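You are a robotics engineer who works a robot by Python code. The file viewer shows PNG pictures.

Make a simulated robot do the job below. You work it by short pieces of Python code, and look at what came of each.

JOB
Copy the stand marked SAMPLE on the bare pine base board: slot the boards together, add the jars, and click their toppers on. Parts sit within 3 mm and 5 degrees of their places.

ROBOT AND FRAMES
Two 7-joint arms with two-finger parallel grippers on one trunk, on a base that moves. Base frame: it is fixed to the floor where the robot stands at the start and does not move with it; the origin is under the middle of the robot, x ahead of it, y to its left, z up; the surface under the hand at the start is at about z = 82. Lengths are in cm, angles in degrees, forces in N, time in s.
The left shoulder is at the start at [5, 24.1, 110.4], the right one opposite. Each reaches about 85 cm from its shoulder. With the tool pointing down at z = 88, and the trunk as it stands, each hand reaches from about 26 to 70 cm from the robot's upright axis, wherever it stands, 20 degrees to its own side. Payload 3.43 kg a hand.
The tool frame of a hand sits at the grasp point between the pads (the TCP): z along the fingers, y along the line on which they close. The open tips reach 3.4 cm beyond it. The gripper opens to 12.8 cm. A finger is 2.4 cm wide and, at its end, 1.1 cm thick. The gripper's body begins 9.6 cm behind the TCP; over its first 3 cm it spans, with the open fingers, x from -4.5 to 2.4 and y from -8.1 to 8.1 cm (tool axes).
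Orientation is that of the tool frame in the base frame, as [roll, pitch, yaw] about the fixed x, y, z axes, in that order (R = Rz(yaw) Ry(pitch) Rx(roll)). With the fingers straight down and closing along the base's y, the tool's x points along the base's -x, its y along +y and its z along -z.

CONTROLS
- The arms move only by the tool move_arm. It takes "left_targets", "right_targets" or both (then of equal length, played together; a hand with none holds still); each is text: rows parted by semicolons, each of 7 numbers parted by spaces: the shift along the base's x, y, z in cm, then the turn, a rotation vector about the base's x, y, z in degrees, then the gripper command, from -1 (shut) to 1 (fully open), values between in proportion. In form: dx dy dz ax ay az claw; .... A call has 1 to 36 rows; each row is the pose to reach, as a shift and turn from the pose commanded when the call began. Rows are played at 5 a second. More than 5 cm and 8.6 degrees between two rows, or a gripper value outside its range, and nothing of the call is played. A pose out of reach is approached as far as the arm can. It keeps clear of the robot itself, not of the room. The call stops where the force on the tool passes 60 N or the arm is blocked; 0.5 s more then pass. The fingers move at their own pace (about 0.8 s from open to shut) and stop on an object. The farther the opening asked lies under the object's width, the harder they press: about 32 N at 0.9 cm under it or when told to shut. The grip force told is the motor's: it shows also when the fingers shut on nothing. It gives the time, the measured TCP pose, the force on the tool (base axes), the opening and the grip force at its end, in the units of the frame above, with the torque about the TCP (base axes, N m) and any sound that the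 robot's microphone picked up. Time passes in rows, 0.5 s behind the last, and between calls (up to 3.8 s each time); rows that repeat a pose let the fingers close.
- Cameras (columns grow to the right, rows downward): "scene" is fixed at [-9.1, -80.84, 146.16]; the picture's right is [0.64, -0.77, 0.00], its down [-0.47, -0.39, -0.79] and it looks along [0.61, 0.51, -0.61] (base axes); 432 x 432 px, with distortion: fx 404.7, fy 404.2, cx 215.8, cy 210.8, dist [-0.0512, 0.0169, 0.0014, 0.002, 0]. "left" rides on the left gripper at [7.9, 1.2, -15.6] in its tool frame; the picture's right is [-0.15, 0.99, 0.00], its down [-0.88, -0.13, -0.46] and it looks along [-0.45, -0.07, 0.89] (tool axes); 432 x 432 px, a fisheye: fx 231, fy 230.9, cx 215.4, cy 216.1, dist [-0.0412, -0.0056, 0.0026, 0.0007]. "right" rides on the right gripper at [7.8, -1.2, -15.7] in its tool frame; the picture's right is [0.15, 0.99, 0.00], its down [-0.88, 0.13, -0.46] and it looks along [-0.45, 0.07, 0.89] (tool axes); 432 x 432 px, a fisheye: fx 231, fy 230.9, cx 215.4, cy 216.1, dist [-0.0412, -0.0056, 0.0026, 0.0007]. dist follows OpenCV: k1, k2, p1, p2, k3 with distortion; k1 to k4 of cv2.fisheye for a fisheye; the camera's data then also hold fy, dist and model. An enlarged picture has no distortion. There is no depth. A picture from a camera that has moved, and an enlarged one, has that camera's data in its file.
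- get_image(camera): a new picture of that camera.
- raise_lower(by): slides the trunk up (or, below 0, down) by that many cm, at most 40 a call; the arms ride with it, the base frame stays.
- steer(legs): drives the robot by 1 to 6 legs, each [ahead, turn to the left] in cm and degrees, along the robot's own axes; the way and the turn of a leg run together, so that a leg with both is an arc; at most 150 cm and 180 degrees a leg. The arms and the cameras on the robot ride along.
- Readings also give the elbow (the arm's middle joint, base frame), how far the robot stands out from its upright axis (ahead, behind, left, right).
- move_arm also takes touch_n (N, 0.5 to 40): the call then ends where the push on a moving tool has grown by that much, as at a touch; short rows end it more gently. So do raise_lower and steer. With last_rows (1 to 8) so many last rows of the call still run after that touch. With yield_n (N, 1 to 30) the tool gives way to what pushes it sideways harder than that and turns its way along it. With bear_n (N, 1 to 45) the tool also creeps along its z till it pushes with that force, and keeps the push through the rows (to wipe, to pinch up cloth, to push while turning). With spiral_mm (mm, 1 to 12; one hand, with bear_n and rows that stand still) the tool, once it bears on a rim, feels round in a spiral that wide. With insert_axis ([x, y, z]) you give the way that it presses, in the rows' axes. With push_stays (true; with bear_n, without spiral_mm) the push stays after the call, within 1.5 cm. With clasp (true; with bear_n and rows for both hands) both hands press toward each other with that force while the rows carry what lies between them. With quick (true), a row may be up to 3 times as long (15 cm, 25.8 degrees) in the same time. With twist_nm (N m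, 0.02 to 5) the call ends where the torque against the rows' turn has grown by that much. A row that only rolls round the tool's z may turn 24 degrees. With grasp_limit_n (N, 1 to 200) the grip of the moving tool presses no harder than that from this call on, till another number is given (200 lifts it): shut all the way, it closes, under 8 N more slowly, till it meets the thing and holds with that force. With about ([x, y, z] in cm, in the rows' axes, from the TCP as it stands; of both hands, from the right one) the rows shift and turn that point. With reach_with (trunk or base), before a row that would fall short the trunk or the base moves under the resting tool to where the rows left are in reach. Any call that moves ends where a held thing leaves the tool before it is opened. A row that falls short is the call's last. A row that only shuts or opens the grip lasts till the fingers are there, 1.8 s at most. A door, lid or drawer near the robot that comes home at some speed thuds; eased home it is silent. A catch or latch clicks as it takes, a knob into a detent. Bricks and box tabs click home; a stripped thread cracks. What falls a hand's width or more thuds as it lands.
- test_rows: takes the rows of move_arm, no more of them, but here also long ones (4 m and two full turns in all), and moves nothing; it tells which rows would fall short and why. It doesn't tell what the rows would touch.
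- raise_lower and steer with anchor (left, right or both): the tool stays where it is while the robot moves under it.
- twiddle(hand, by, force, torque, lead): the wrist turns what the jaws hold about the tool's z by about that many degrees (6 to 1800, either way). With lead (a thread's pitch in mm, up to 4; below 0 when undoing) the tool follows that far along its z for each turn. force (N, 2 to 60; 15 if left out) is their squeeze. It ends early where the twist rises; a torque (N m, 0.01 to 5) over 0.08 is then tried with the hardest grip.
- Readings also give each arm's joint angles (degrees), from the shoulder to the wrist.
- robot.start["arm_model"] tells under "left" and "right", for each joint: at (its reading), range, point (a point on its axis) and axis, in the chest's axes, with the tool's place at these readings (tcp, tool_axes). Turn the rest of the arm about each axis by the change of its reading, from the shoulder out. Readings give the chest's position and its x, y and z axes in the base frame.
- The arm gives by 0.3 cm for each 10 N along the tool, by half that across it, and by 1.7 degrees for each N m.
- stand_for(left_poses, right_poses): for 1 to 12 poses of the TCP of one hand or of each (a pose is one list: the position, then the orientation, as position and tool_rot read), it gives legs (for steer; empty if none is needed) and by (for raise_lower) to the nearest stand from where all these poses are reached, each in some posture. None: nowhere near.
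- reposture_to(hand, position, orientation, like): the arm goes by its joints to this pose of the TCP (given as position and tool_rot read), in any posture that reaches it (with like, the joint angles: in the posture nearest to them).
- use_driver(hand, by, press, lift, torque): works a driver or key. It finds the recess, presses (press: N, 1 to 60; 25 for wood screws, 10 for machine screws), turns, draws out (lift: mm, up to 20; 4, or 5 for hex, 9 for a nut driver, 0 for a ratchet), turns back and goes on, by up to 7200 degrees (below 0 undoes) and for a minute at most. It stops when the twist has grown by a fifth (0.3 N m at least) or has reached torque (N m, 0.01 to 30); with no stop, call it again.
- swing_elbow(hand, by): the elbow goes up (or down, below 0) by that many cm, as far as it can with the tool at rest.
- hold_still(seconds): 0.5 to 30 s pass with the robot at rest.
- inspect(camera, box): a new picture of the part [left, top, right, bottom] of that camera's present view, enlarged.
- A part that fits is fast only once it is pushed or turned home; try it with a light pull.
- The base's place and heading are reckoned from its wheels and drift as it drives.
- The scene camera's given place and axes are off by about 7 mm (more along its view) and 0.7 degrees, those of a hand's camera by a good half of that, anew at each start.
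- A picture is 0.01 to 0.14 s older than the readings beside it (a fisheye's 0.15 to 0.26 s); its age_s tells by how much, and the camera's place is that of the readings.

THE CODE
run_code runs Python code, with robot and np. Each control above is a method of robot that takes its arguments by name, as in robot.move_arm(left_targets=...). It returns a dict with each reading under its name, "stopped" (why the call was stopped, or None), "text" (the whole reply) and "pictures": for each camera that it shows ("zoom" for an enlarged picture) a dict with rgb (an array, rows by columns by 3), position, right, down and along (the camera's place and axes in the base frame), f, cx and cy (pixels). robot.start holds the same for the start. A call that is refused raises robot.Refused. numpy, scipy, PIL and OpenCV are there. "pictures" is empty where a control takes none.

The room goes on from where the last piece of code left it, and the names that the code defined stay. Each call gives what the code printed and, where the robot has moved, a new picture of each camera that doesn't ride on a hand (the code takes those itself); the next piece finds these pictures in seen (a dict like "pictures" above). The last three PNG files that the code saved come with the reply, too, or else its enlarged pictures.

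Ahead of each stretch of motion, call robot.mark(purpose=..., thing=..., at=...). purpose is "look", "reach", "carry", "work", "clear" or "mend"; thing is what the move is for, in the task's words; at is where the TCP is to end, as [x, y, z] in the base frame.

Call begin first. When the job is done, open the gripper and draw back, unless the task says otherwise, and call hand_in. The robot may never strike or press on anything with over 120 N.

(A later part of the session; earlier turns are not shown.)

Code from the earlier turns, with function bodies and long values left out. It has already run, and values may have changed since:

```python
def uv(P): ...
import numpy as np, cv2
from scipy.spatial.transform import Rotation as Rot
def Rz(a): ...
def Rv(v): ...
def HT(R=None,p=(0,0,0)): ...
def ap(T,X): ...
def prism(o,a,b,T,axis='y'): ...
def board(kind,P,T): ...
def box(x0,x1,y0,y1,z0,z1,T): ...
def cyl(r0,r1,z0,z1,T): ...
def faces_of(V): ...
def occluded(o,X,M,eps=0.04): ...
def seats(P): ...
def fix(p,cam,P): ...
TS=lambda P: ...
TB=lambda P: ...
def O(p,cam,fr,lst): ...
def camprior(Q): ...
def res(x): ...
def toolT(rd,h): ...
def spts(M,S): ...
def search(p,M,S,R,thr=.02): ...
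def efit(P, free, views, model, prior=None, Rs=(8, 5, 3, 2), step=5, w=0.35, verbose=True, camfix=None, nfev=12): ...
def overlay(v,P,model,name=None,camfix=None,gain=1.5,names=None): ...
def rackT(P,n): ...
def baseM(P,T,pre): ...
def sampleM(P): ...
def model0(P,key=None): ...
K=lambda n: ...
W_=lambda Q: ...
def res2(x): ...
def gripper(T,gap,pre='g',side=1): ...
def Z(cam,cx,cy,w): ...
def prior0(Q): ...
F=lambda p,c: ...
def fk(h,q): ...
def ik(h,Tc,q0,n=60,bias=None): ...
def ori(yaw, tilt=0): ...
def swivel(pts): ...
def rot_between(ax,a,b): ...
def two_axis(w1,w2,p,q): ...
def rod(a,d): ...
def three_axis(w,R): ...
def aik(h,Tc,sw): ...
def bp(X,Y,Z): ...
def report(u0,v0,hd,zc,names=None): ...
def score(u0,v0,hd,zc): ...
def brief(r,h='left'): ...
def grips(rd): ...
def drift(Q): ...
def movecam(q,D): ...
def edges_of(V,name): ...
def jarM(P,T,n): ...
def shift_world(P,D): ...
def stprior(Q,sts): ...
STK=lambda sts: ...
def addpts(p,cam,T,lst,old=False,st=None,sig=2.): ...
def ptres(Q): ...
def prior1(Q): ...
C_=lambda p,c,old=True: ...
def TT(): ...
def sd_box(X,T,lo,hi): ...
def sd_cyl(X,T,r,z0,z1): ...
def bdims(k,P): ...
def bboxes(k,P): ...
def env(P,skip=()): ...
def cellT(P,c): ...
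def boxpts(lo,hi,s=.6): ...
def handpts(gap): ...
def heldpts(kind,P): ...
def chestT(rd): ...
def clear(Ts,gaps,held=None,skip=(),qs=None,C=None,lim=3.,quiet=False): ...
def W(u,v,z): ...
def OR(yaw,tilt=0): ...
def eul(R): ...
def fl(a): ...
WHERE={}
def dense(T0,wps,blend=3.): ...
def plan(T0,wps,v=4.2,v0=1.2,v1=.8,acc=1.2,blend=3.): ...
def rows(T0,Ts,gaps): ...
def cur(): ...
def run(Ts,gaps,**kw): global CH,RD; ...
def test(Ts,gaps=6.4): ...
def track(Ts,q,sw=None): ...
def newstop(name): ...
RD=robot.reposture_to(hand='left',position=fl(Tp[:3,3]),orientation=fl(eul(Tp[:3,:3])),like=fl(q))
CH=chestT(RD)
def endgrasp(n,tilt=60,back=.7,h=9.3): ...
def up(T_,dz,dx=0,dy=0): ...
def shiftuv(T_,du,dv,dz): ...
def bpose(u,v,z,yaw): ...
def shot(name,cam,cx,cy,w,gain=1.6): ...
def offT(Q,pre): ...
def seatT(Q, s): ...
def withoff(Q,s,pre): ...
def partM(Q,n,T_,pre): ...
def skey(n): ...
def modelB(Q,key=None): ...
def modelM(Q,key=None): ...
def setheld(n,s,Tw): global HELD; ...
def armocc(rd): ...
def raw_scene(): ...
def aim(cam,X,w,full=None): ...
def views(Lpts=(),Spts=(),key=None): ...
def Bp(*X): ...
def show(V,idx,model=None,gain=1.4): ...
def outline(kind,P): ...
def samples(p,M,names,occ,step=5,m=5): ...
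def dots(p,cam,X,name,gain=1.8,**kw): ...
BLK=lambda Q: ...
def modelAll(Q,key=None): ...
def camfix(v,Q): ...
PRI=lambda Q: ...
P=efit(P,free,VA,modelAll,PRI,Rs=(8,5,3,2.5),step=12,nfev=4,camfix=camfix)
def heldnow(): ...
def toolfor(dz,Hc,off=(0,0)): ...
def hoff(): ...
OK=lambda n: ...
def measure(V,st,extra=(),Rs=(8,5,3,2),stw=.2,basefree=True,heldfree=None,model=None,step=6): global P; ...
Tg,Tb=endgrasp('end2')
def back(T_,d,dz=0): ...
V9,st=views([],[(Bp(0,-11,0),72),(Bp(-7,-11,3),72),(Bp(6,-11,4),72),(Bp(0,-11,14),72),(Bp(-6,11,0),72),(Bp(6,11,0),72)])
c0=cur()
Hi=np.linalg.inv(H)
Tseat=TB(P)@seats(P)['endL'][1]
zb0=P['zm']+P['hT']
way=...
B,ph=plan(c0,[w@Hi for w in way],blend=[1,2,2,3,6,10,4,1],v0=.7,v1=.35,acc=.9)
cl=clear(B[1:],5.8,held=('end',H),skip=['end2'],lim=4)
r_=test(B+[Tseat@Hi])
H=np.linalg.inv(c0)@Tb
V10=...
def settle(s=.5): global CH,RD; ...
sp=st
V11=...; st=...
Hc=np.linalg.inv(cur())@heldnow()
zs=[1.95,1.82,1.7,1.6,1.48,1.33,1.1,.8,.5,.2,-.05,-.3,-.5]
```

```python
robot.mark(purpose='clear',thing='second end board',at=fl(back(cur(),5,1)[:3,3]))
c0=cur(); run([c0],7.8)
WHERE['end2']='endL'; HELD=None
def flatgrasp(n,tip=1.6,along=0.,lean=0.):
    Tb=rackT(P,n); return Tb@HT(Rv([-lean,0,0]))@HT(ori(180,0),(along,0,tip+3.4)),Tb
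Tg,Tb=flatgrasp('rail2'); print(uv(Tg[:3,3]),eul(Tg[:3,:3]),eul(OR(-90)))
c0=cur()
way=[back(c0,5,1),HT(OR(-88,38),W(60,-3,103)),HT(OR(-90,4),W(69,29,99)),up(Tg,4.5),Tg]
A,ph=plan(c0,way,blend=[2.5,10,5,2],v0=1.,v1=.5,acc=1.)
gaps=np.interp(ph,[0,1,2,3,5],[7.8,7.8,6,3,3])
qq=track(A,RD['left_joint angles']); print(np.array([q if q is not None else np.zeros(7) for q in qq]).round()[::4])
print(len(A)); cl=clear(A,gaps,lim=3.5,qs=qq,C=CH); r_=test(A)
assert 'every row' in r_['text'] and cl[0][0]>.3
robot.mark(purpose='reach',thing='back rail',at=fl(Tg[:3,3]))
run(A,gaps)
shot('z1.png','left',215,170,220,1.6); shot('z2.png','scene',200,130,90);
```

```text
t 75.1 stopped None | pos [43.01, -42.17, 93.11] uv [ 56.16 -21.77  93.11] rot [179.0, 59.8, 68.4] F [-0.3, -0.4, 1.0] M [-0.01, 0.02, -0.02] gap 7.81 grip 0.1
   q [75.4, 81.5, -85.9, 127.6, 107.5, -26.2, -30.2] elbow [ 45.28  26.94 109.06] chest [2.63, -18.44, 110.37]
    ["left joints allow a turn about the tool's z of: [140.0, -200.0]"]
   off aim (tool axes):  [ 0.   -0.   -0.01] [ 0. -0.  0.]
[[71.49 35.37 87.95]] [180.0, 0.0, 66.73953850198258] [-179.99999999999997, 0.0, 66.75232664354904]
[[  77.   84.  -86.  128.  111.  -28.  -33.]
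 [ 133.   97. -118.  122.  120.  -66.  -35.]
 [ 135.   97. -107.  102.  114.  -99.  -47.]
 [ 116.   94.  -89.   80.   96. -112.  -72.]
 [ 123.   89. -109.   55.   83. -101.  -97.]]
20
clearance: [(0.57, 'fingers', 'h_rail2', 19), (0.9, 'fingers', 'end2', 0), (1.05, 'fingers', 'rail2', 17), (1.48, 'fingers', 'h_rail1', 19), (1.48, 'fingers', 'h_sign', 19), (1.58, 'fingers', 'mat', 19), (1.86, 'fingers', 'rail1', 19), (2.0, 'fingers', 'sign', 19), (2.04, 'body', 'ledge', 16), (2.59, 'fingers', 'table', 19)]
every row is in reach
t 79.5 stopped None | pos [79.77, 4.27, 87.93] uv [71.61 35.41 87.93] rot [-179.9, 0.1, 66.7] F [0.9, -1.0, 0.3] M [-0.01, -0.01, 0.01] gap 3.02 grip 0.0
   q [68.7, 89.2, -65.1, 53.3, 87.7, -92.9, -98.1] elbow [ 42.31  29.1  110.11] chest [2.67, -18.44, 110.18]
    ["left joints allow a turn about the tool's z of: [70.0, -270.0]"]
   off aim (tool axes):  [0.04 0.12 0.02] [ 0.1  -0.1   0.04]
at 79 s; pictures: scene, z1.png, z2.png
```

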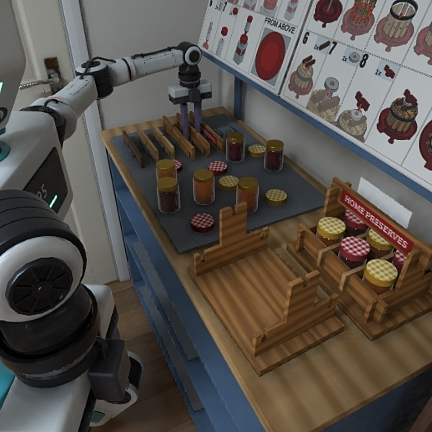

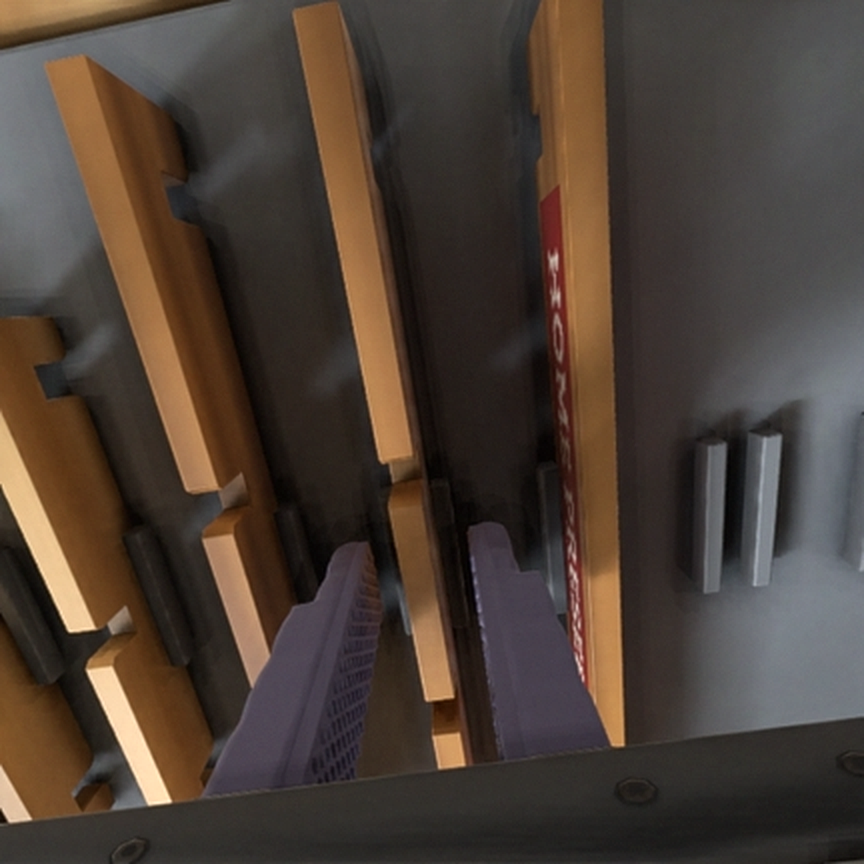

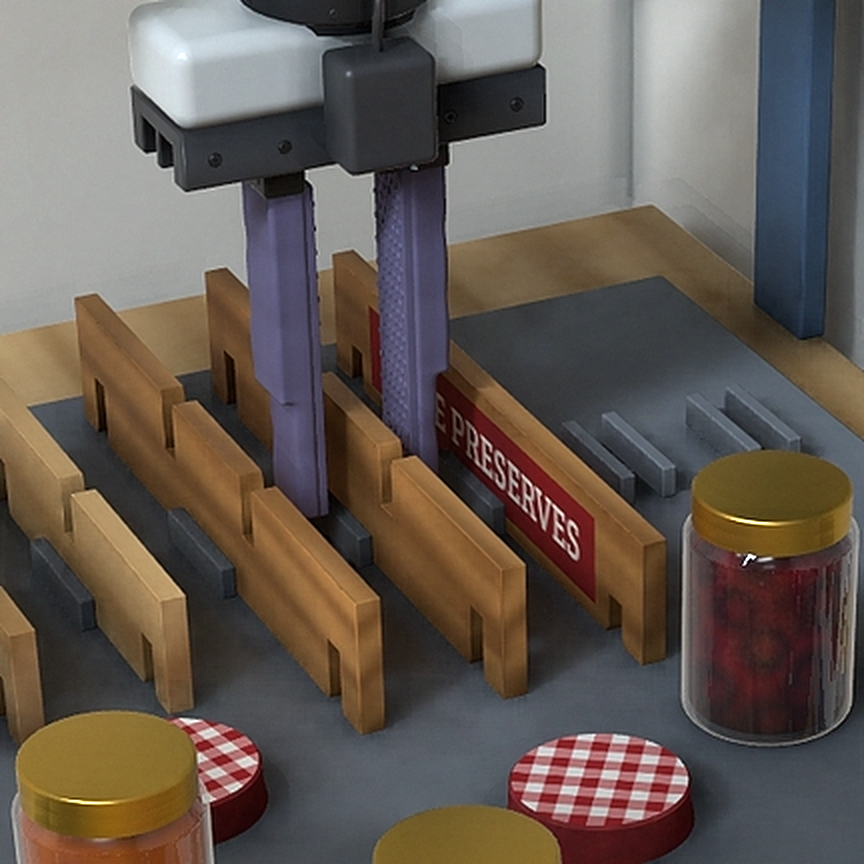

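```python
V12,st=views([],[(Bp(-6,-11,3),72),(Bp(6,-11,4),72),(Bp(0,-11,13),72),(Bp(-6,11,3),72),(Bp(6,11,3),72),(Bp(0,11,13),72)])
measure(V12,st,extra=['o_end%d%s'%(i,k) for i in (1,2) for k in 'acx'],Rs=(16,10,5,3,2))
def carry_flat(n,seat,via,hover,yawseat=0):
    global H,Hi,Tseat
    c0=cur(); Tb=rackT(P,n); H=np.linalg.inv(c0)@Tb; Hi=np.linalg.inv(H); Tseat=TB(P)@seats(P)[seat][1]@HT(Rz(yawseat))
    way=[up(Tb,2.2)]+via(Tseat)+[up(Tseat,hover+2.),up(Tseat,hover)]
    return plan(c0,[w@Hi for w in way],blend=[1]+[4]*(len(way)-3)+[1],v0=.7,v1=.4,acc=1.)
zm=P['zm']
B,ph=carry_flat('rail2','railB',lambda S:[bpose(68.5,33,zm+8,0),bpose(65,14,zm+11,2),up(S,9.5,*(Rz(P['ba'])@[0,4,0])[:2])],5.3)
print(len(B)); qq=track(B,RD['left_joint angles']); cl=clear(B[1:],.9,held=('rail',H),skip=['rail2'],lim=3,qs=qq[1:],C=CH); r_=test(B+[Tseat@Hi])
assert 'every row' in r_['text'] and cl[0][0]>.4
run([cur()],0)
assert .6<RD['left_finger_gap']<1.
robot.mark(purpose='carry',thing='back rail',at=fl((Tseat@Hi)[:3,3]))
run(B,0); settle()
setheld('rail2','railB',cur()@H)
V13,st=views([(Bp(7.3,11,7),100),(Bp(7.3,3,8),110),(Bp(0,11,8),140),(Bp(17,5,6),120),(Bp(0,-8,3),120)],[(Bp(7.3,11,8),72),(Bp(7.3,-11,8),72),(Bp(7.3,0,8),72),(Bp(-6,-11,3),72),(Bp(-6,11,3),72)])
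for k in ('tx','ty','tz'): P[st+k]=P['st11'+k]
measure(V13,st,Rs=(16,10,5,3,2))
show(V13,[0,5,6])
```

```text
views: [(413, 0.23), (617, 0.23), (595, 0.27), (286, 0.32), (320, 0.29), (298, 0.33)]
bxx=39.095(0.01) byy=-52.998(0.01) ba=-20.121(0.04) o_end1a=0.112(0.04) o_end1c=0.094(0.07) o_end1x=0.047(0.01) o_end2a=0.036(0.06) o_end2c=-0.158(0.10) o_end2x=0.019(0.02)
22
clearance: [(0.57, 'held', 'end1', 20), (0.57, 'held', 'end2', 20), (1.96, 'held', 'h_rail2', 0), (2.56, 'body', 'ledge', 0), (2.58, 'held', 'rail1', 1), (2.73, 'fingers', 'rail1', 0)]
every row is in reach
t 80.2 stopped None | pos [79.76, 4.28, 87.93] uv [71.59 35.41 87.93] rot [-179.9, 0.1, 66.7] F [-0.7, -0.1, -0.2] M [0.01, 0.02, -0.04] gap 0.8 grip 32.2
   q [68.7, 89.2, -65.1, 53.3, 87.7, -92.9, -98.1] elbow [ 42.15  29.35 110.19] chest [2.67, -18.44, 110.18]
    ["left joints allow a turn about the tool's z of: [70.0, -270.0]"]
   off aim (tool axes):  [ 0.01 -0.01  0.  ] [ 0. -0.  0.]
t 85.0 stopped None | pos [46.14, -55.5, 95.24] uv [ 64.3  -32.78  95.24] rot [-180.0, 0.0, 69.7] F [0.2, 0.5, 0.0] M [0.02, 0.04, -0.01] gap 0.79 grip 32.2
   q [96.8, 17.6, -84.5, 65.4, 92.9, -99.4, -10.5] elbow [ 55.48  -4.47 113.62] chest [2.63, -18.35, 109.85]
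    ["left joints allow a turn about the tool's z of: [160.0, -180.0]"]
   off aim (tool axes):  [ 0.04  0.05 -0.02] [-0.1   0.1   0.14]
settled by [0.02 0.   0.03] [ 0. -0.  0.] F [-0.1, -1.0, -0.6]
predicted held offset [ 0.08  0.05  5.35  0.1  -0.1  -0.14]
views: [(407, 0.35), (388, 0.34), (197, 0.36), (673, 0.32), (60, 0.24), (374, 0.32), (792, 0.28), (586, 0.36), (415, 0.22), (288, 0.23)]
Hx=0.141(0.01) Hy=0.013(0.01) Hz=5.306(0.02) Ha=-0.038(0.09) Hb=-0.111(0.12) Hc=-0.087(0.06) st13tx=-0.054(0.03) st13ty=-0.288(0.02) st13tz=-0.028(0.01) st13rx=-0.056(0.05) st13ry=-0.137(0.05) st13rz=-0.117(0.04) bxx=39.098(0.01) byy=-53.000(0.00) ba=-20.134(0.02)
at 86 s; pictures: scene, z1.png, z2.png, z3.png
```

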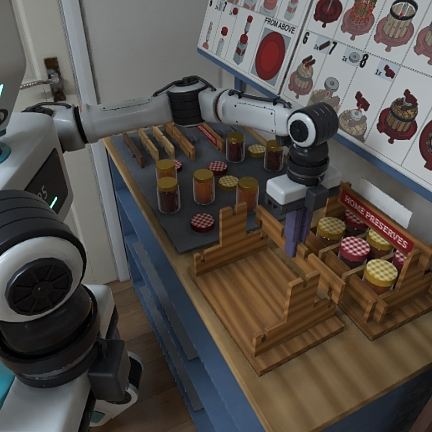

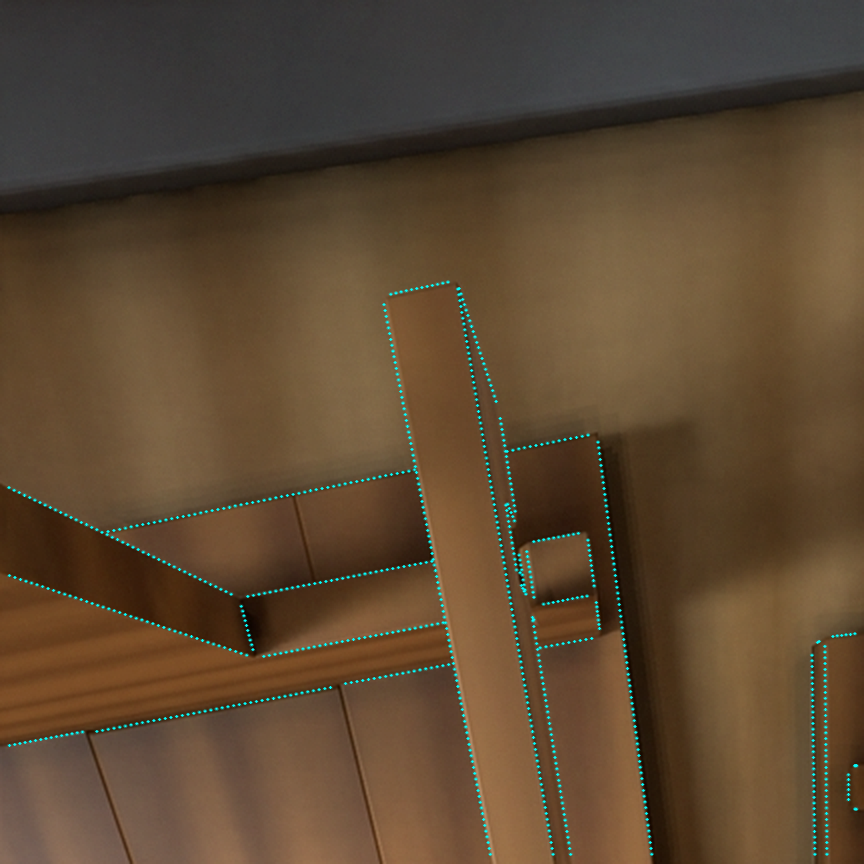

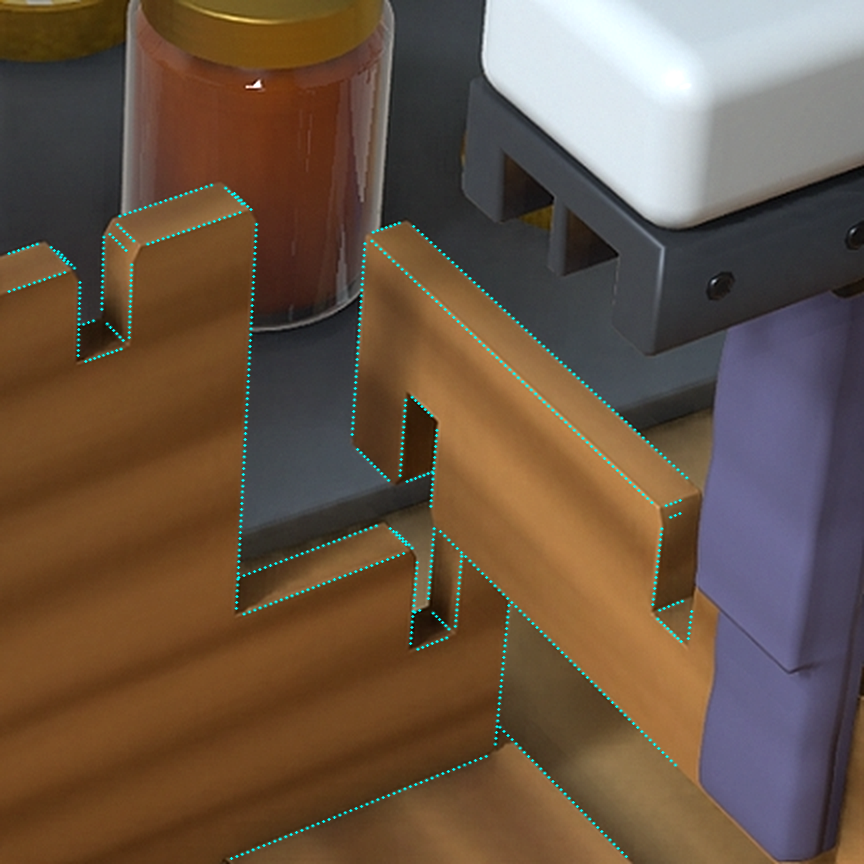

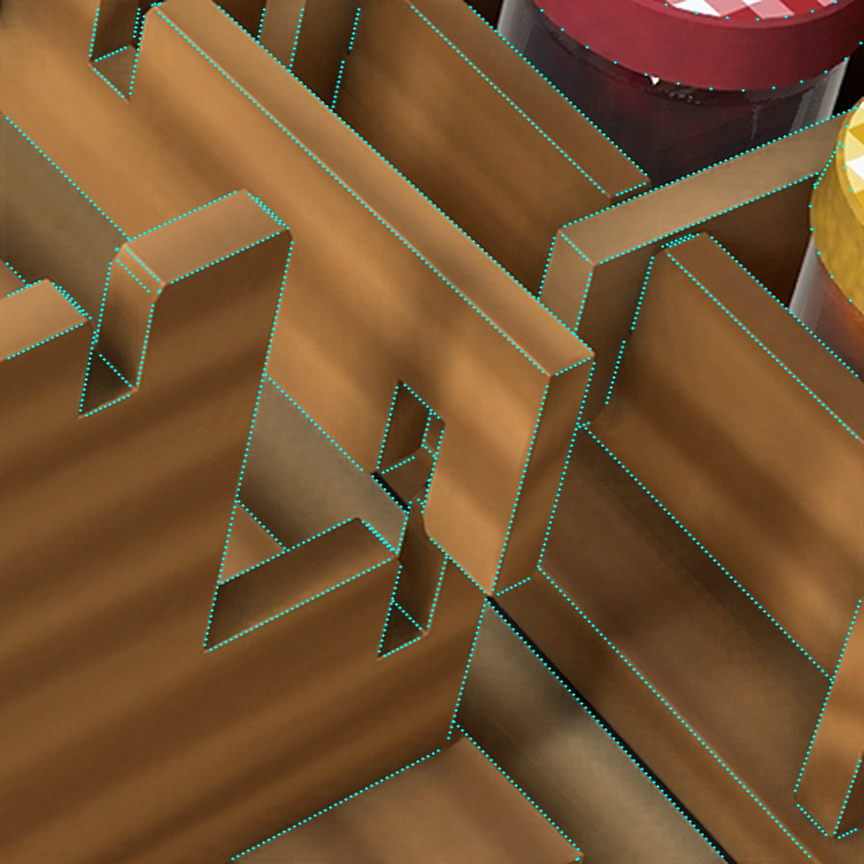

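```python
Hc=np.linalg.inv(cur())@heldnow()
zs=[5.15,4.95,4.75,4.5,4.15,3.7,3.25,2.8,2.45,2.15,1.8,1.35,.9,.5,.2,0,-.2,-.35]
run([toolfor(z,Hc,(.035,0)) for z in zs],0,touch_n=8); hoff()
shot('z2.png','scene',300,255,120);
```

```text
t 89.4 stopped None | pos [45.85, -55.5, 89.82] uv [ 64.03 -32.9   89.82] rot [179.9, 0.1, 69.8] F [-0.1, 0.1, 5.4] M [0.09, -0.01, 0.0] gap 0.79 grip 31.8
   q [92.2, 18.5, -87.2, 67.9, 90.6, -94.0, -9.5] elbow [ 55.65  -4.01 111.37] chest [2.57, -18.43, 110.06]
    ["left joints allow a turn about the tool's z of: [160.0, -180.0]"]
   off aim (tool axes):  [-0.09 -0.19 -0.21] [-0.21 -0.14 -0.01]
   held offset by arm [-0.14 -0.1  -0.14] [-0.14 -0.21  0.01] F in stand axes [-0.13  0.06  5.4 ]
at 89 s; pictures: scene, z2.png
```

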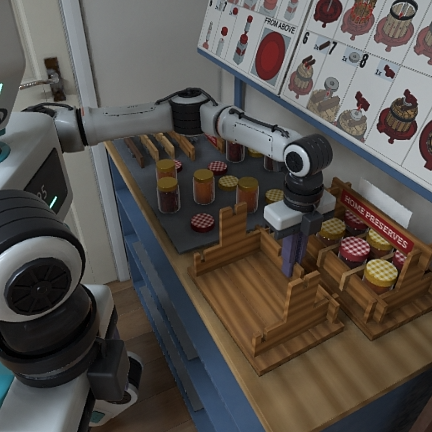

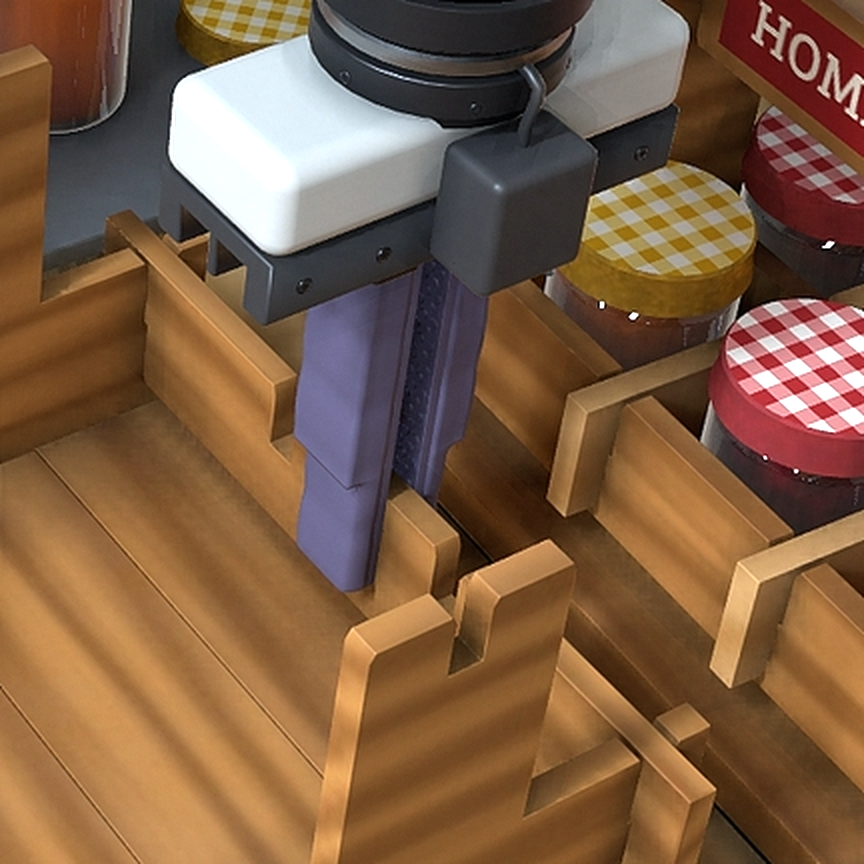

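```python
robot.mark(purpose='work',thing='back rail',at=fl(cur()[:3,3]))
c0=cur()
run([up(c0,z) for z in (-.4,-.75,-.75)],0); hoff()
c0=cur()
run([up(c0,z) for z in (.6,1.05,1.25,1.25)],0); hoff()
shot('z2.png','scene',305,275,80);
```

```text
t 90.1 stopped None | pos [45.85, -55.5, 89.81] uv [ 64.03 -32.9   89.81] rot [179.8, 0.1, 69.8] F [-0.5, 1.6, 17.3] M [0.3, -0.04, -0.01] gap 0.79 grip 31.5
   q [92.1, 18.4, -87.1, 67.7, 90.4, -94.0, -9.6] elbow [ 55.68  -4.27 111.2 ] chest [2.56, -18.41, 110.08]
    ["left joints allow a turn about the tool's z of: [160.0, -180.0]"]
   off aim (tool axes):  [-0.    0.   -0.74] [-0.1 -0.  -0. ]
   held offset by arm [-0.13 -0.1  -0.15] [-0.14 -0.31  0.01] F in stand axes [-1.02  1.33 17.3 ]
t 91.0 stopped None | pos [45.83, -55.54, 90.1] uv [ 64.03 -32.94  90.1 ] rot [-179.9, 0.1, 69.8] F [-0.7, -0.1, -0.6] M [0.01, 0.0, 0.02] gap 0.79 grip 32.1
   q [92.3, 18.6, -86.7, 68.0, 90.6, -94.4, -9.5] elbow [ 55.54  -3.97 111.35] chest [2.73, -18.33, 109.95]
    ["left joints allow a turn about the tool's z of: [160.0, -180.0]"]
   off aim (tool axes):  [-0.04 -0.01  0.96] [ 0.3  0.  -0. ]
   held offset by arm [-0.16 -0.15  0.14] [-0.14 -0.01  0.01] F in stand axes [-0.62 -0.33 -0.6 ]
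at 91 s; pictures: scene, z2.png
```

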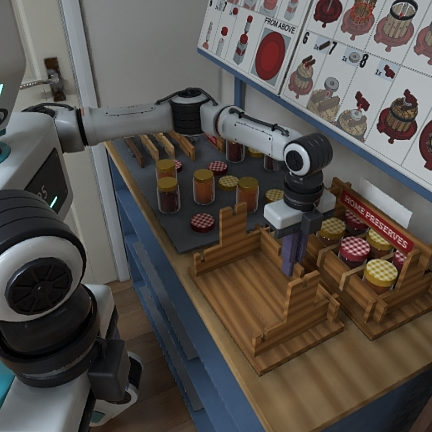

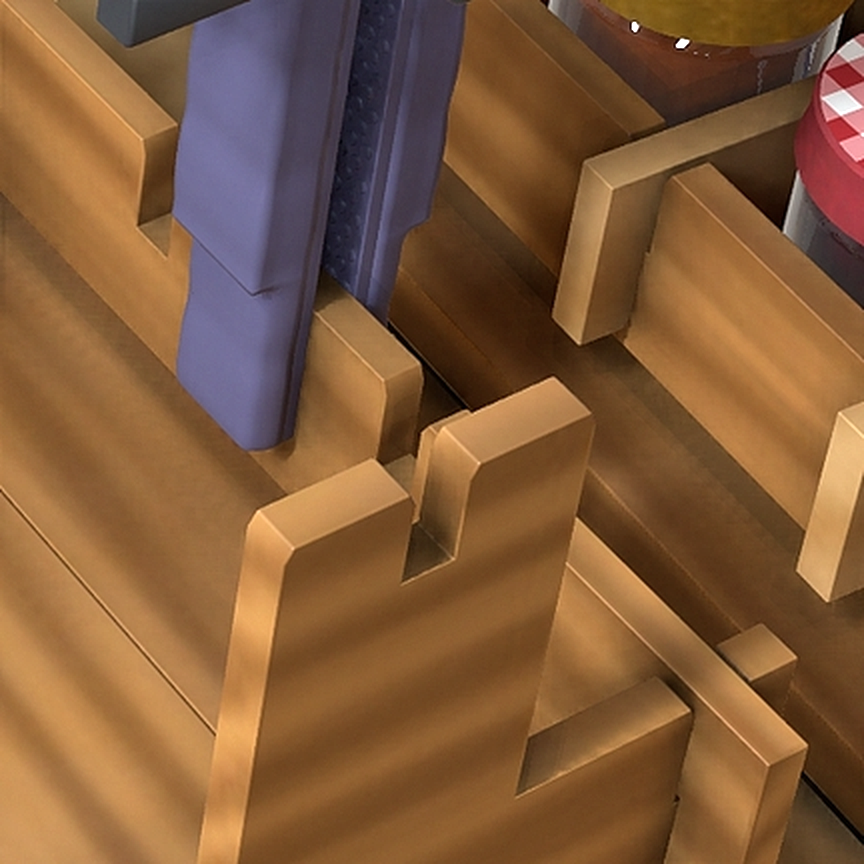

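```python
c0=cur()
run([up(c0,-.3),up(c0,-.45),up(c0,-.45)],[0,0,2.8])
WHERE['rail2']='railB'; HELD=None
def fly(way,gapkeys,thing,blend=4,lim=3,minc=.3,purpose='reach',**kw):
    A,ph=plan(cur(),way,blend=blend,v0=1.,v1=.5,acc=1.1); gaps=np.interp(ph,np.arange(len(gapkeys)),gapkeys)
    print(len(A),'rows'); cl=clear(A,gaps,lim=lim,**kw); r_=test(A)
    assert 'every row' in r_['text'] and (not cl or cl[0][0]>minc)
    robot.mark(purpose=purpose,thing=thing,at=fl(way[-1][:3,3])); run(A,gaps)
Tg,Tb=flatgrasp('rail1'); c0=cur()
fly([up(c0,6.5),HT(OR(-88),W(65,-8,98)),HT(OR(-90),W(66,28,96.5)),up(Tg,4.5),Tg],[2.8,2.8,3,3,3,3],'front rail',blend=[3,8,4,2])
V14,st=views([],[(Bp(-6,-11,3),72),(Bp(6,-11,4),72),(Bp(0,-11,13),72),(Bp(-6,11,3),72),(Bp(6,11,3),72),(Bp(7,0,5),72)])
measure(V14,st,extra=['o_end%d%s'%(i,k) for i in (1,2) for k in 'acx']+['o_rail2'+k for k in 'xyz'],Rs=(12,8,5,3,2))
shot('z1.png','left',215,170,220,1.6); overlay(V14[5],P,modelB,'z2.png',camfix);
```

```text
t 91.9 stopped None | pos [45.97, -55.41, 89.81] uv [ 64.11 -32.77  89.81] rot [-179.9, 0.0, 69.8] F [-0.6, 0.9, 0.4] M [0.0, 0.0, 0.01] gap 2.77 grip 0.1
   q [91.9, 18.6, -86.9, 68.0, 90.3, -94.1, -9.5] elbow [ 55.52  -3.83 111.41] chest [2.73, -18.33, 109.96]
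    ["left joints allow a turn about the tool's z of: [160.0, -180.0]"]
   off aim (tool axes):  [ 0.17  0.09 -0.16] [ 0.   0.1 -0. ]
22 rows
clearance: [(0.57, 'fingers', 'h_rail1', 21), (0.92, 'fingers', 'rail2', 0), (1.05, 'fingers', 'rail1', 19), (1.48, 'fingers', 'h_rail2', 21), (1.49, 'fingers', 'h_div2', 21), (1.58, 'fingers', 'mat', 21), (2.07, 'fingers', 'div2', 20), (2.34, 'fingers', 'end2', 4), (2.59, 'fingers', 'table', 21)]
every row is in reach
t 96.7 stopped None | pos [74.93, 6.31, 87.81] uv [66.36 35.37 87.81] rot [-180.0, -0.1, 67.1] F [-0.3, 0.2, 0.5] M [0.01, 0.02, 0.0] gap 2.89 grip 0.0
   q [92.7, 101.0, -89.4, 70.6, 88.3, -92.9, -92.1] elbow [ 36.45  31.7  109.92] chest [2.73, -18.32, 109.98]
    ["left joints allow a turn about the tool's z of: [80.0, -260.0]"]
   off aim (tool axes):  [ 0.   -0.03  0.14] [ 0.    0.1  -0.32]
views: [(414, 0.25), (677, 0.27), (722, 0.24), (287, 0.27), (420, 0.25), (760, 0.25)]
bxx=39.101(0.01) byy=-53.009(0.01) ba=-20.174(0.03) o_end1a=0.163(0.04) o_end1c=-0.092(0.07) o_end1x=-0.007(0.01) o_end2a=-0.002(0.10) o_end2c=-0.108(0.12) o_end2x=0.006(0.02) o_rail2x=0.037(0.05) o_rail2y=0.016(0.04) o_rail2z=-0.096(0.07)
at 97 s; pictures: scene, z1.png, z2.png
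```

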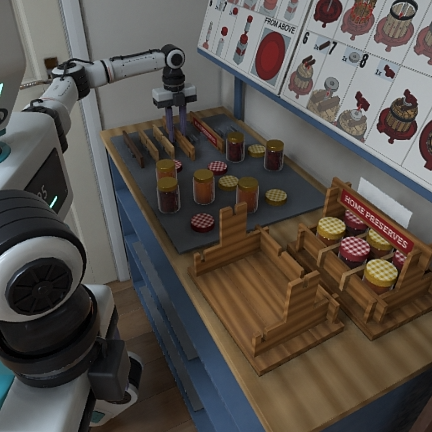

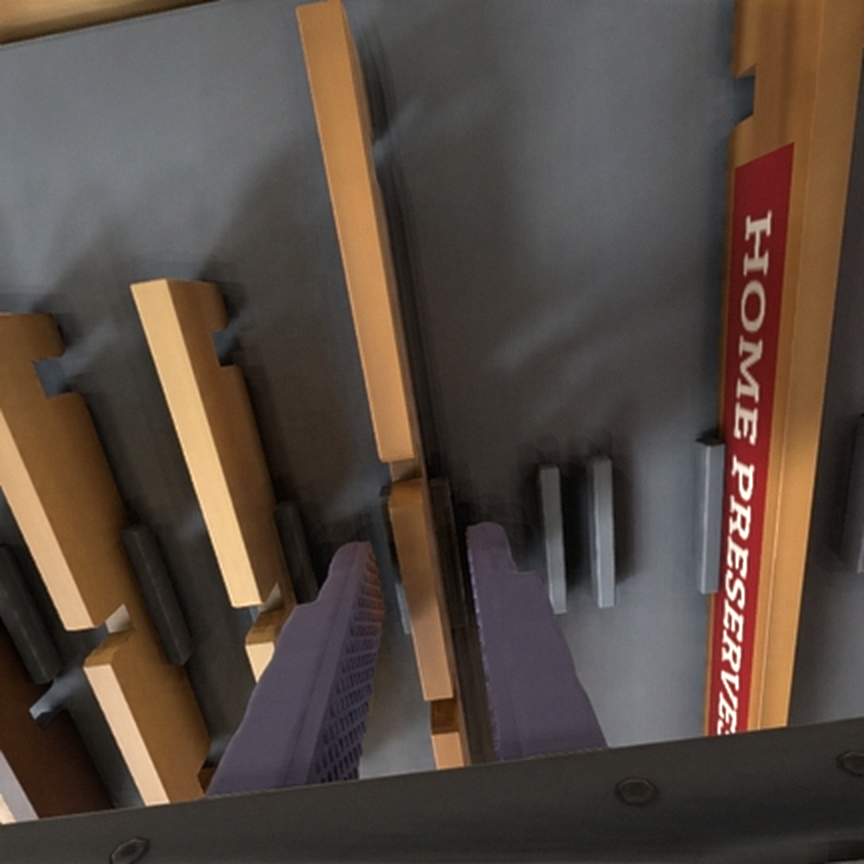

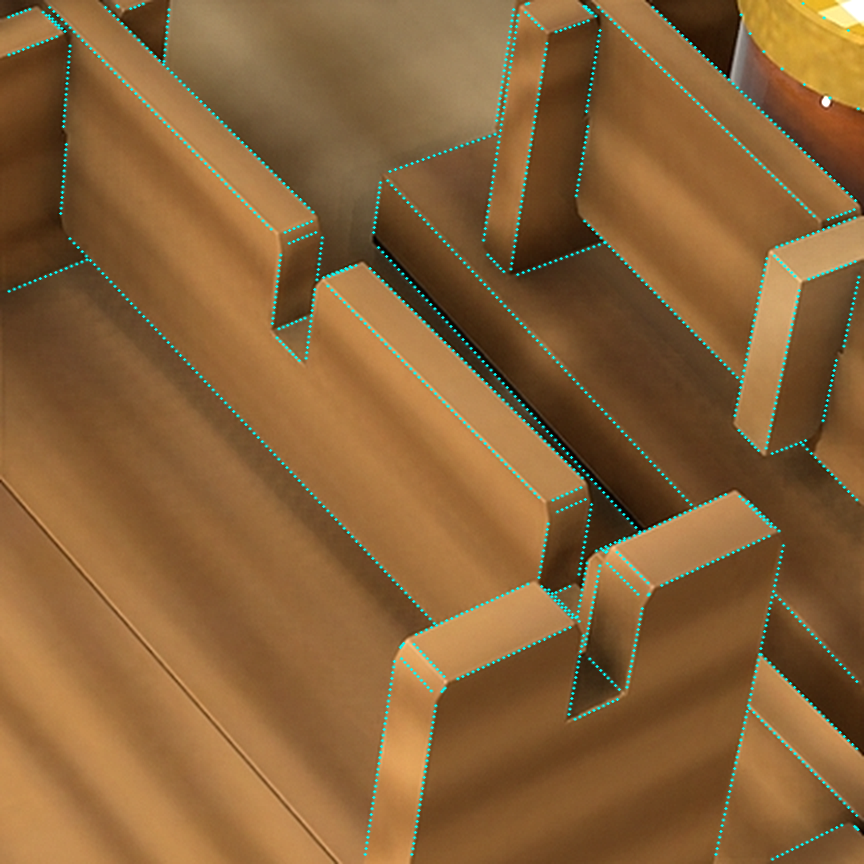

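```python
Yb=Rz(P['ba'])@[0,1,0]; Xb=Rz(P['ba'])@[1,0,0]
def sh(S,X,Y,Z): return HT(None,Xb*X+Yb*Y+[0,0,Z])@S
B,ph=carry_flat('rail1','railF',lambda S:[bpose(64,32,zm+8.5,0),bpose(56,12,zm+10.8,0),sh(S,.8,25,8.8),sh(S,0,4,8.5)],5.3)
print(len(B)); qq=track(B,RD['left_joint angles']); cl=clear(B[1:],.9,held=('rail',H),skip=['rail1'],lim=3,qs=qq[1:],C=CH); r_=test(B+[Tseat@Hi])
assert 'every row' in r_['text'] and cl[0][0]>.4
run([cur()],0)
assert .6<RD['left_finger_gap']<1.
robot.mark(purpose='carry',thing='front rail',at=fl((Tseat@Hi)[:3,3]))
run(B,0); settle()
setheld('rail1','railF',cur()@H)
V15,st=views([(Bp(-7.3,11,7),100),(Bp(-7.3,3,8),110),(Bp(0,11,8),140),(Bp(7,5,5),120),(Bp(0,-8,3),120)],[(Bp(-7.3,11,8),72),(Bp(-7.3,-11,8),72),(Bp(-7.3,0,8),72),(Bp(6,-11,3),72),(Bp(-8,-13,0),72)])
for k in ('tx','ty','tz'): P[st+k]=P['st13'+k]
measure(V15,st,Rs=(16,10,5,3,2))
show(V15,[0,5,6])
```

```text
23
clearance: [(0.57, 'held', 'end1', 21), (0.57, 'held', 'end2', 21), (1.87, 'held', 'h_rail1', 0), (2.25, 'fingers', 'end2', 16), (2.39, 'held', 'o2', 6), (2.53, 'held', 'o1', 6), (2.78, 'fingers', 'div2', 0), (2.86, 'held', 'd1', 13)]
every row is in reach
t 97.4 stopped None | pos [74.99, 6.37, 87.7] uv [66.39 35.45 87.7 ] rot [-180.0, -0.1, 67.0] F [0.0, 0.4, -0.1] M [0.0, -0.03, -0.02] gap 0.78 grip 32.1
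   q [92.7, 101.0, -89.3, 70.6, 88.3, -93.0, -92.1] elbow [ 36.18  32.24 110.28] chest [2.73, -18.33, 109.98]
    ["left joints allow a turn about the tool's z of: [80.0, -260.0]"]
   off aim (tool axes):  [0.08 0.03 0.11] [-0.  -0.   0.1]
t 102.4 stopped None | pos [32.17, -50.48, 95.15] uv [ 49.48 -33.68  95.15] rot [-179.9, 0.0, 69.9] F [-0.5, -0.2, -1.0] M [-0.03, 0.0, -0.03] gap 0.77 grip 32.5
   q [98.5, 17.4, -85.2, 93.5, 98.6, -96.7, 18.2] elbow [ 55.36  -4.43 114.64] chest [2.67, -18.49, 110.33]
    ["left joints allow a turn about the tool's z of: [190.0, -190.0]"]
   off aim (tool axes):  [-0.02 -0.05 -0.05] [ 0.1  -0.1   0.25]
settled by [0.01 0.02 0.04] [-0. -0. -0.] F [-0.1, -0.3, -0.4]
predicted held offset [-0.05 -0.01  5.39 -0.1   0.1  -0.25]
views: [(331, 0.3), (251, 0.35), (868, 0.32), (866, 0.29), (72, 0.2), (182, 0.27), (535, 0.3), (402, 0.22), (638, 0.32), (376, 0.34)]
Hx=-0.057(0.01) Hy=-0.174(0.02) Hz=5.450(0.02) Ha=-0.030(0.13) Hb=-0.245(0.11) Hc=0.110(0.05) st15tx=-0.063(0.02) st15ty=-0.198(0.02) st15tz=-0.123(0.02) st15rx=-0.034(0.05) st15ry=-0.011(0.04) st15rz=-0.048(0.04) bxx=39.103(0.01) byy=-53.010(0.00) ba=-20.173(0.02)
at 103 s; pictures: scene, z1.png, z2.png, z3.png
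```

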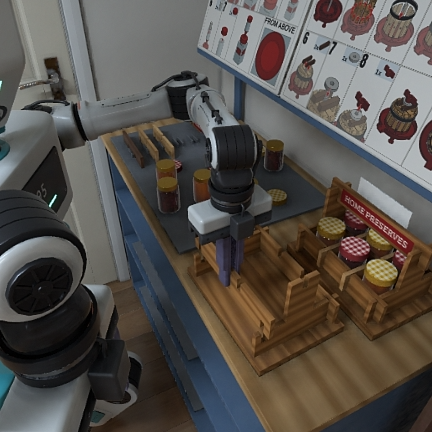

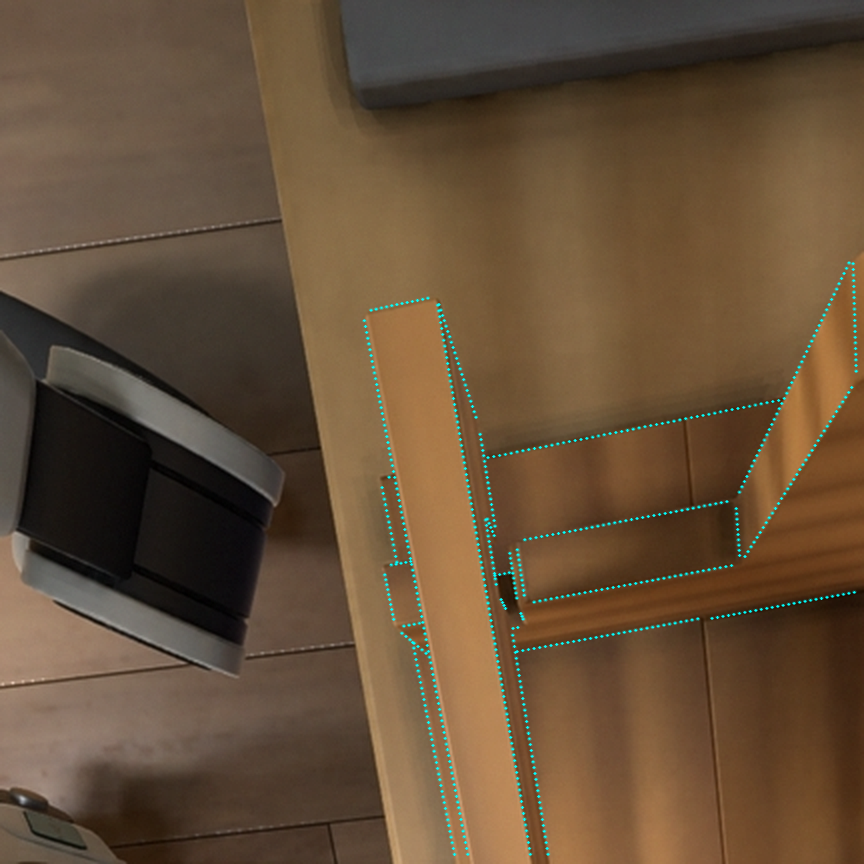

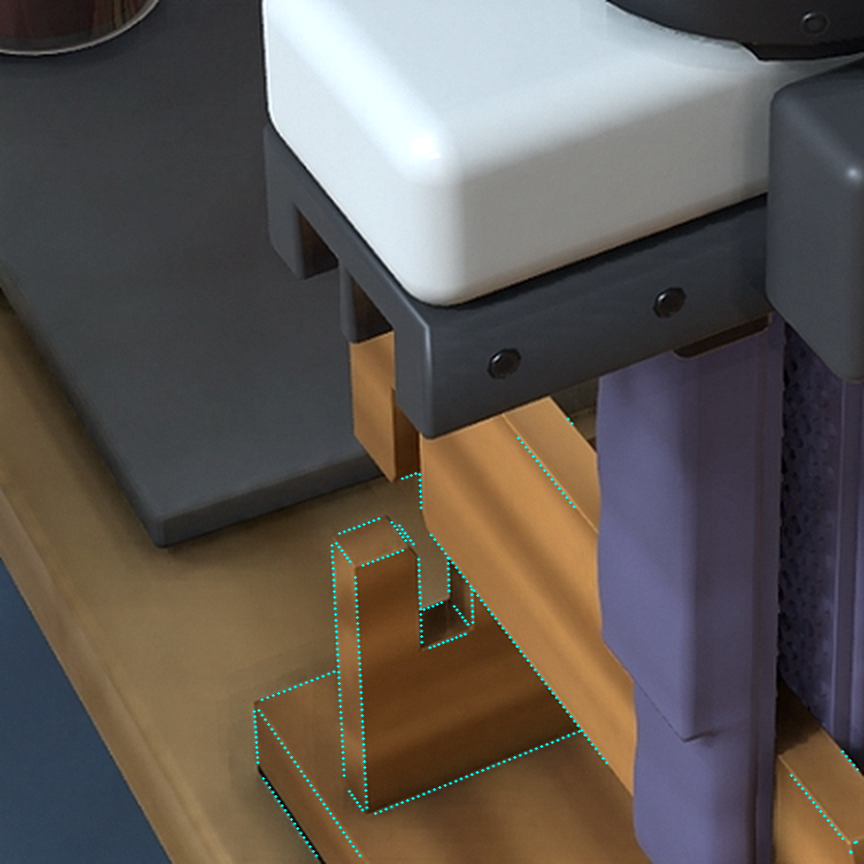

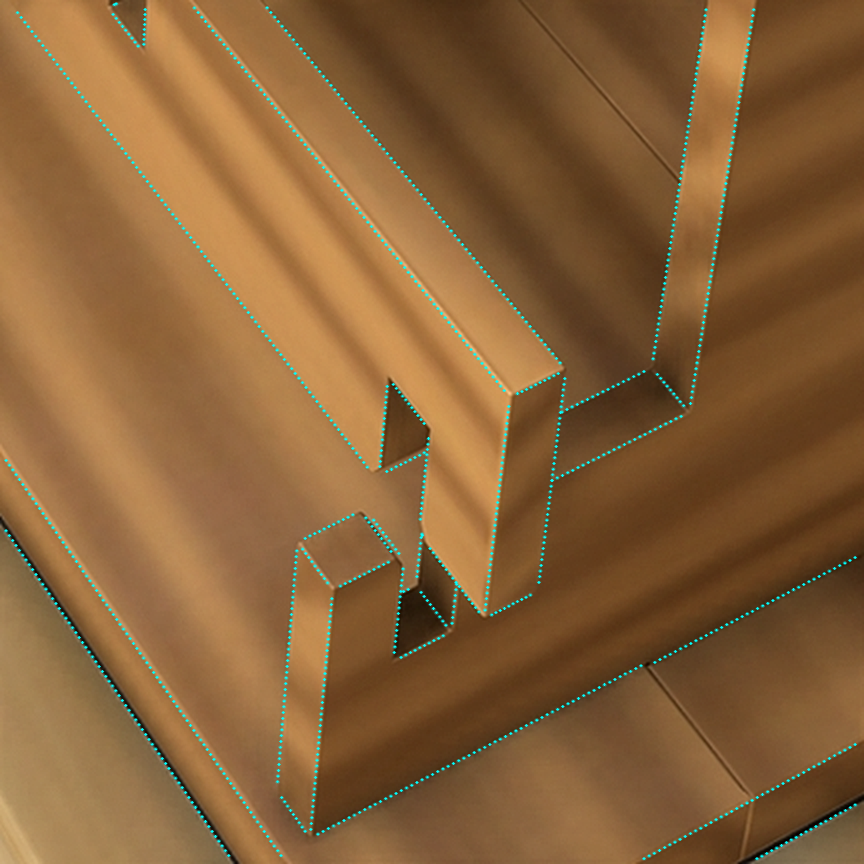

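```python
Hc=np.linalg.inv(cur())@heldnow()
zs=[5.25,5.0,4.78,4.5,4.15,3.7,3.25,2.8,2.45,2.15,1.8,1.35,.9,.5,.2,-.05,-.3,-.5]
run([toolfor(z,Hc,(0,0)) for z in zs],0,touch_n=9); hoff()
shot('z2.png','scene',235,300,130);
```

```text
t 107.3 stopped stopped in row 18 (left hand): the force on the tool changed by as much as was asked; the commanded pose now lies on the row's line, as far along as the tool got | pos [32.2, -50.46, 89.79] uv [ 49.5  -33.65  89.79] rot [-179.9, -0.1, 69.9] F [-0.1, 0.0, 0.3] M [0.13, -0.03, -0.01] gap 0.77 grip 31.9
   q [93.0, 18.2, -88.3, 95.6, 93.1, -92.5, 18.7] elbow [ 55.37  -4.31 112.03] chest [2.66, -18.48, 110.32]
    ["left joints allow a turn about the tool's z of: [190.0, -150.0]", "stopped in row 18 (left hand): the force on the tool changed by as much as was asked; the commanded pose now lies on the row's line, as far along as the tool got"]
   off aim (tool axes):  [-0.16 -0.06 -0.55] [-0.25  0.07 -0.11]
   held offset by arm [-0.04 -0.16  0.05] [ 0.07 -0.25  0.11] F in stand axes [-0.09 -0.03  0.3 ]
at 107 s; pictures: scene, z2.png
```

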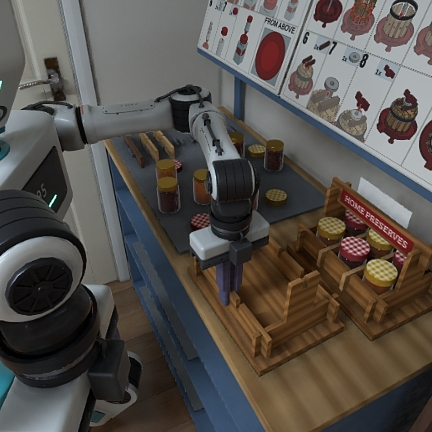

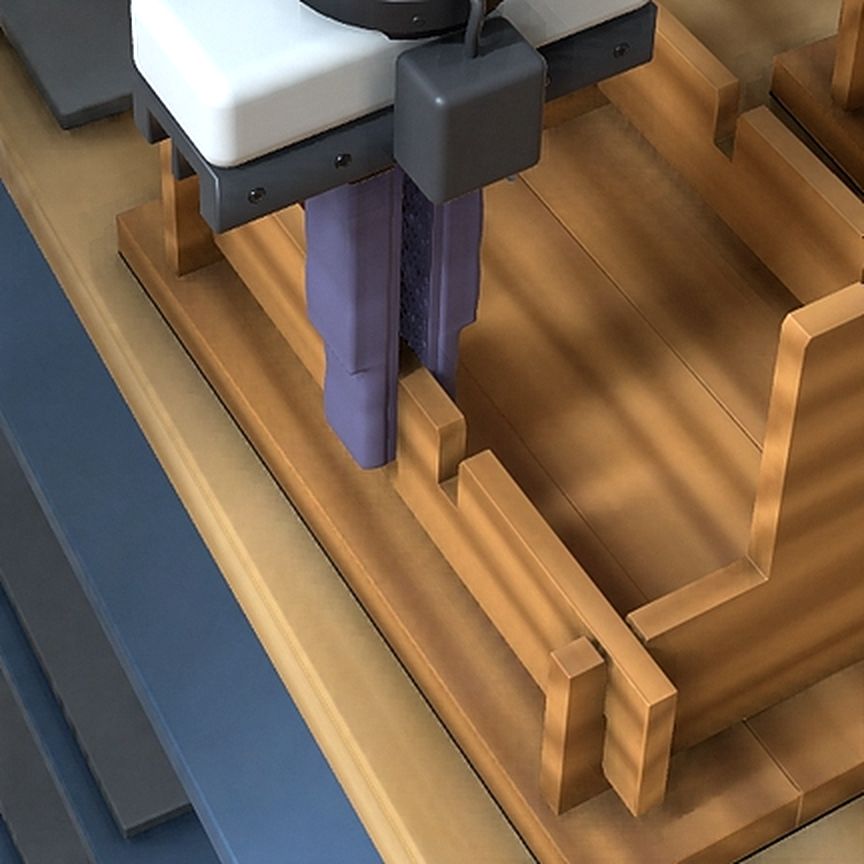

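```python
robot.mark(purpose='clear',thing='front rail',at=fl(up(cur(),6)[:3,3]))
run([cur()],2.6)
WHERE['rail1']='railF'; HELD=None
Tg,Tb=flatgrasp('div2'); c0=cur()
fly([up(c0,6.5),sh(c0,0,18,8.5),HT(OR(-90),W(58,16,98)),up(Tg,5.5),Tg],[2.6,2.6,3,3,3,3],'first divider',blend=[3,6,6,3])
V16,st=views([],[(Bp(-6,-11,3),72),(Bp(6,-11,4),72),(Bp(0,-11,13),72),(Bp(-6,11,3),72),(Bp(6,11,3),72),(Bp(7,0,5),72),(Bp(-7,0,5),72)])
P['o_rail2z']=-.03
measure(V16,st,extra=['o_end%d%s'%(i,k) for i in (1,2) for k in 'ac']+['o_rail%d%s'%(i,k) for i in (1,2) for k in 'xy'],Rs=(12,8,5,3,2))
shot('z1.png','left',215,170,220,1.6); overlay(V16[6],P,modelB,'z2.png',camfix);
```

```text
t 108.0 stopped None | pos [32.2, -50.46, 89.79] uv [ 49.5  -33.65  89.79] rot [-179.9, -0.1, 69.9] F [0.9, 0.0, -0.3] M [0.01, -0.01, 0.02] gap 2.59 grip 0.1
   q [93.0, 18.2, -88.3, 95.6, 93.1, -92.5, 18.7] elbow [ 55.37  -4.31 112.03] chest [2.67, -18.48, 110.33]
    ["left joints allow a turn about the tool's z of: [190.0, -150.0]"]
   off aim (tool axes):  [ 0. -0.  0.] [0. 0. 0.]
23 rows
clearance: [(0.57, 'fingers', 'h_div2', 22), (0.8, 'fingers', 'rail1', 0), (1.06, 'fingers', 'div2', 21), (1.48, 'fingers', 'h_div1', 22), (1.49, 'fingers', 'h_rail1', 22), (1.58, 'fingers', 'end2', 4), (1.58, 'fingers', 'mat', 22), (2.06, 'fingers', 'div1', 21), (2.59, 'fingers', 'table', 22)]
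every row is in reach
t 113.1 stopped None | pos [70.19, 8.28, 87.96] uv [61.22 35.31 87.96] rot [179.9, 0.0, 67.1] F [0.1, 0.3, -0.1] M [0.01, -0.01, -0.01] gap 3.01 grip 0.0
   q [84.9, 111.1, -85.6, 83.3, 91.9, -89.7, -89.3] elbow [ 31.27  33.67 111.39] chest [2.69, -18.38, 110.51]
    ["left joints allow a turn about the tool's z of: [80.0, -260.0]"]
   off aim (tool axes):  [-0.06 -0.05 -0.01] [-0.1  0.  -0.3]
views: [(579, 0.31), (681, 0.32), (722, 0.28), (448, 0.24), (421, 0.27), (766, 0.28), (474, 0.2)]
bxx=39.098(0.01) byy=-53.011(0.01) ba=-20.159(0.02) o_end1a=0.200(0.03) o_end1c=0.019(0.07) o_end2a=0.090(0.08) o_end2c=0.025(0.10) o_rail1x=-0.030(0.01) o_rail1y=-0.053(0.01) o_rail2x=-0.012(0.01) o_rail2y=-0.017(0.01)
at 113 s; pictures: scene, z1.png, z2.png
```

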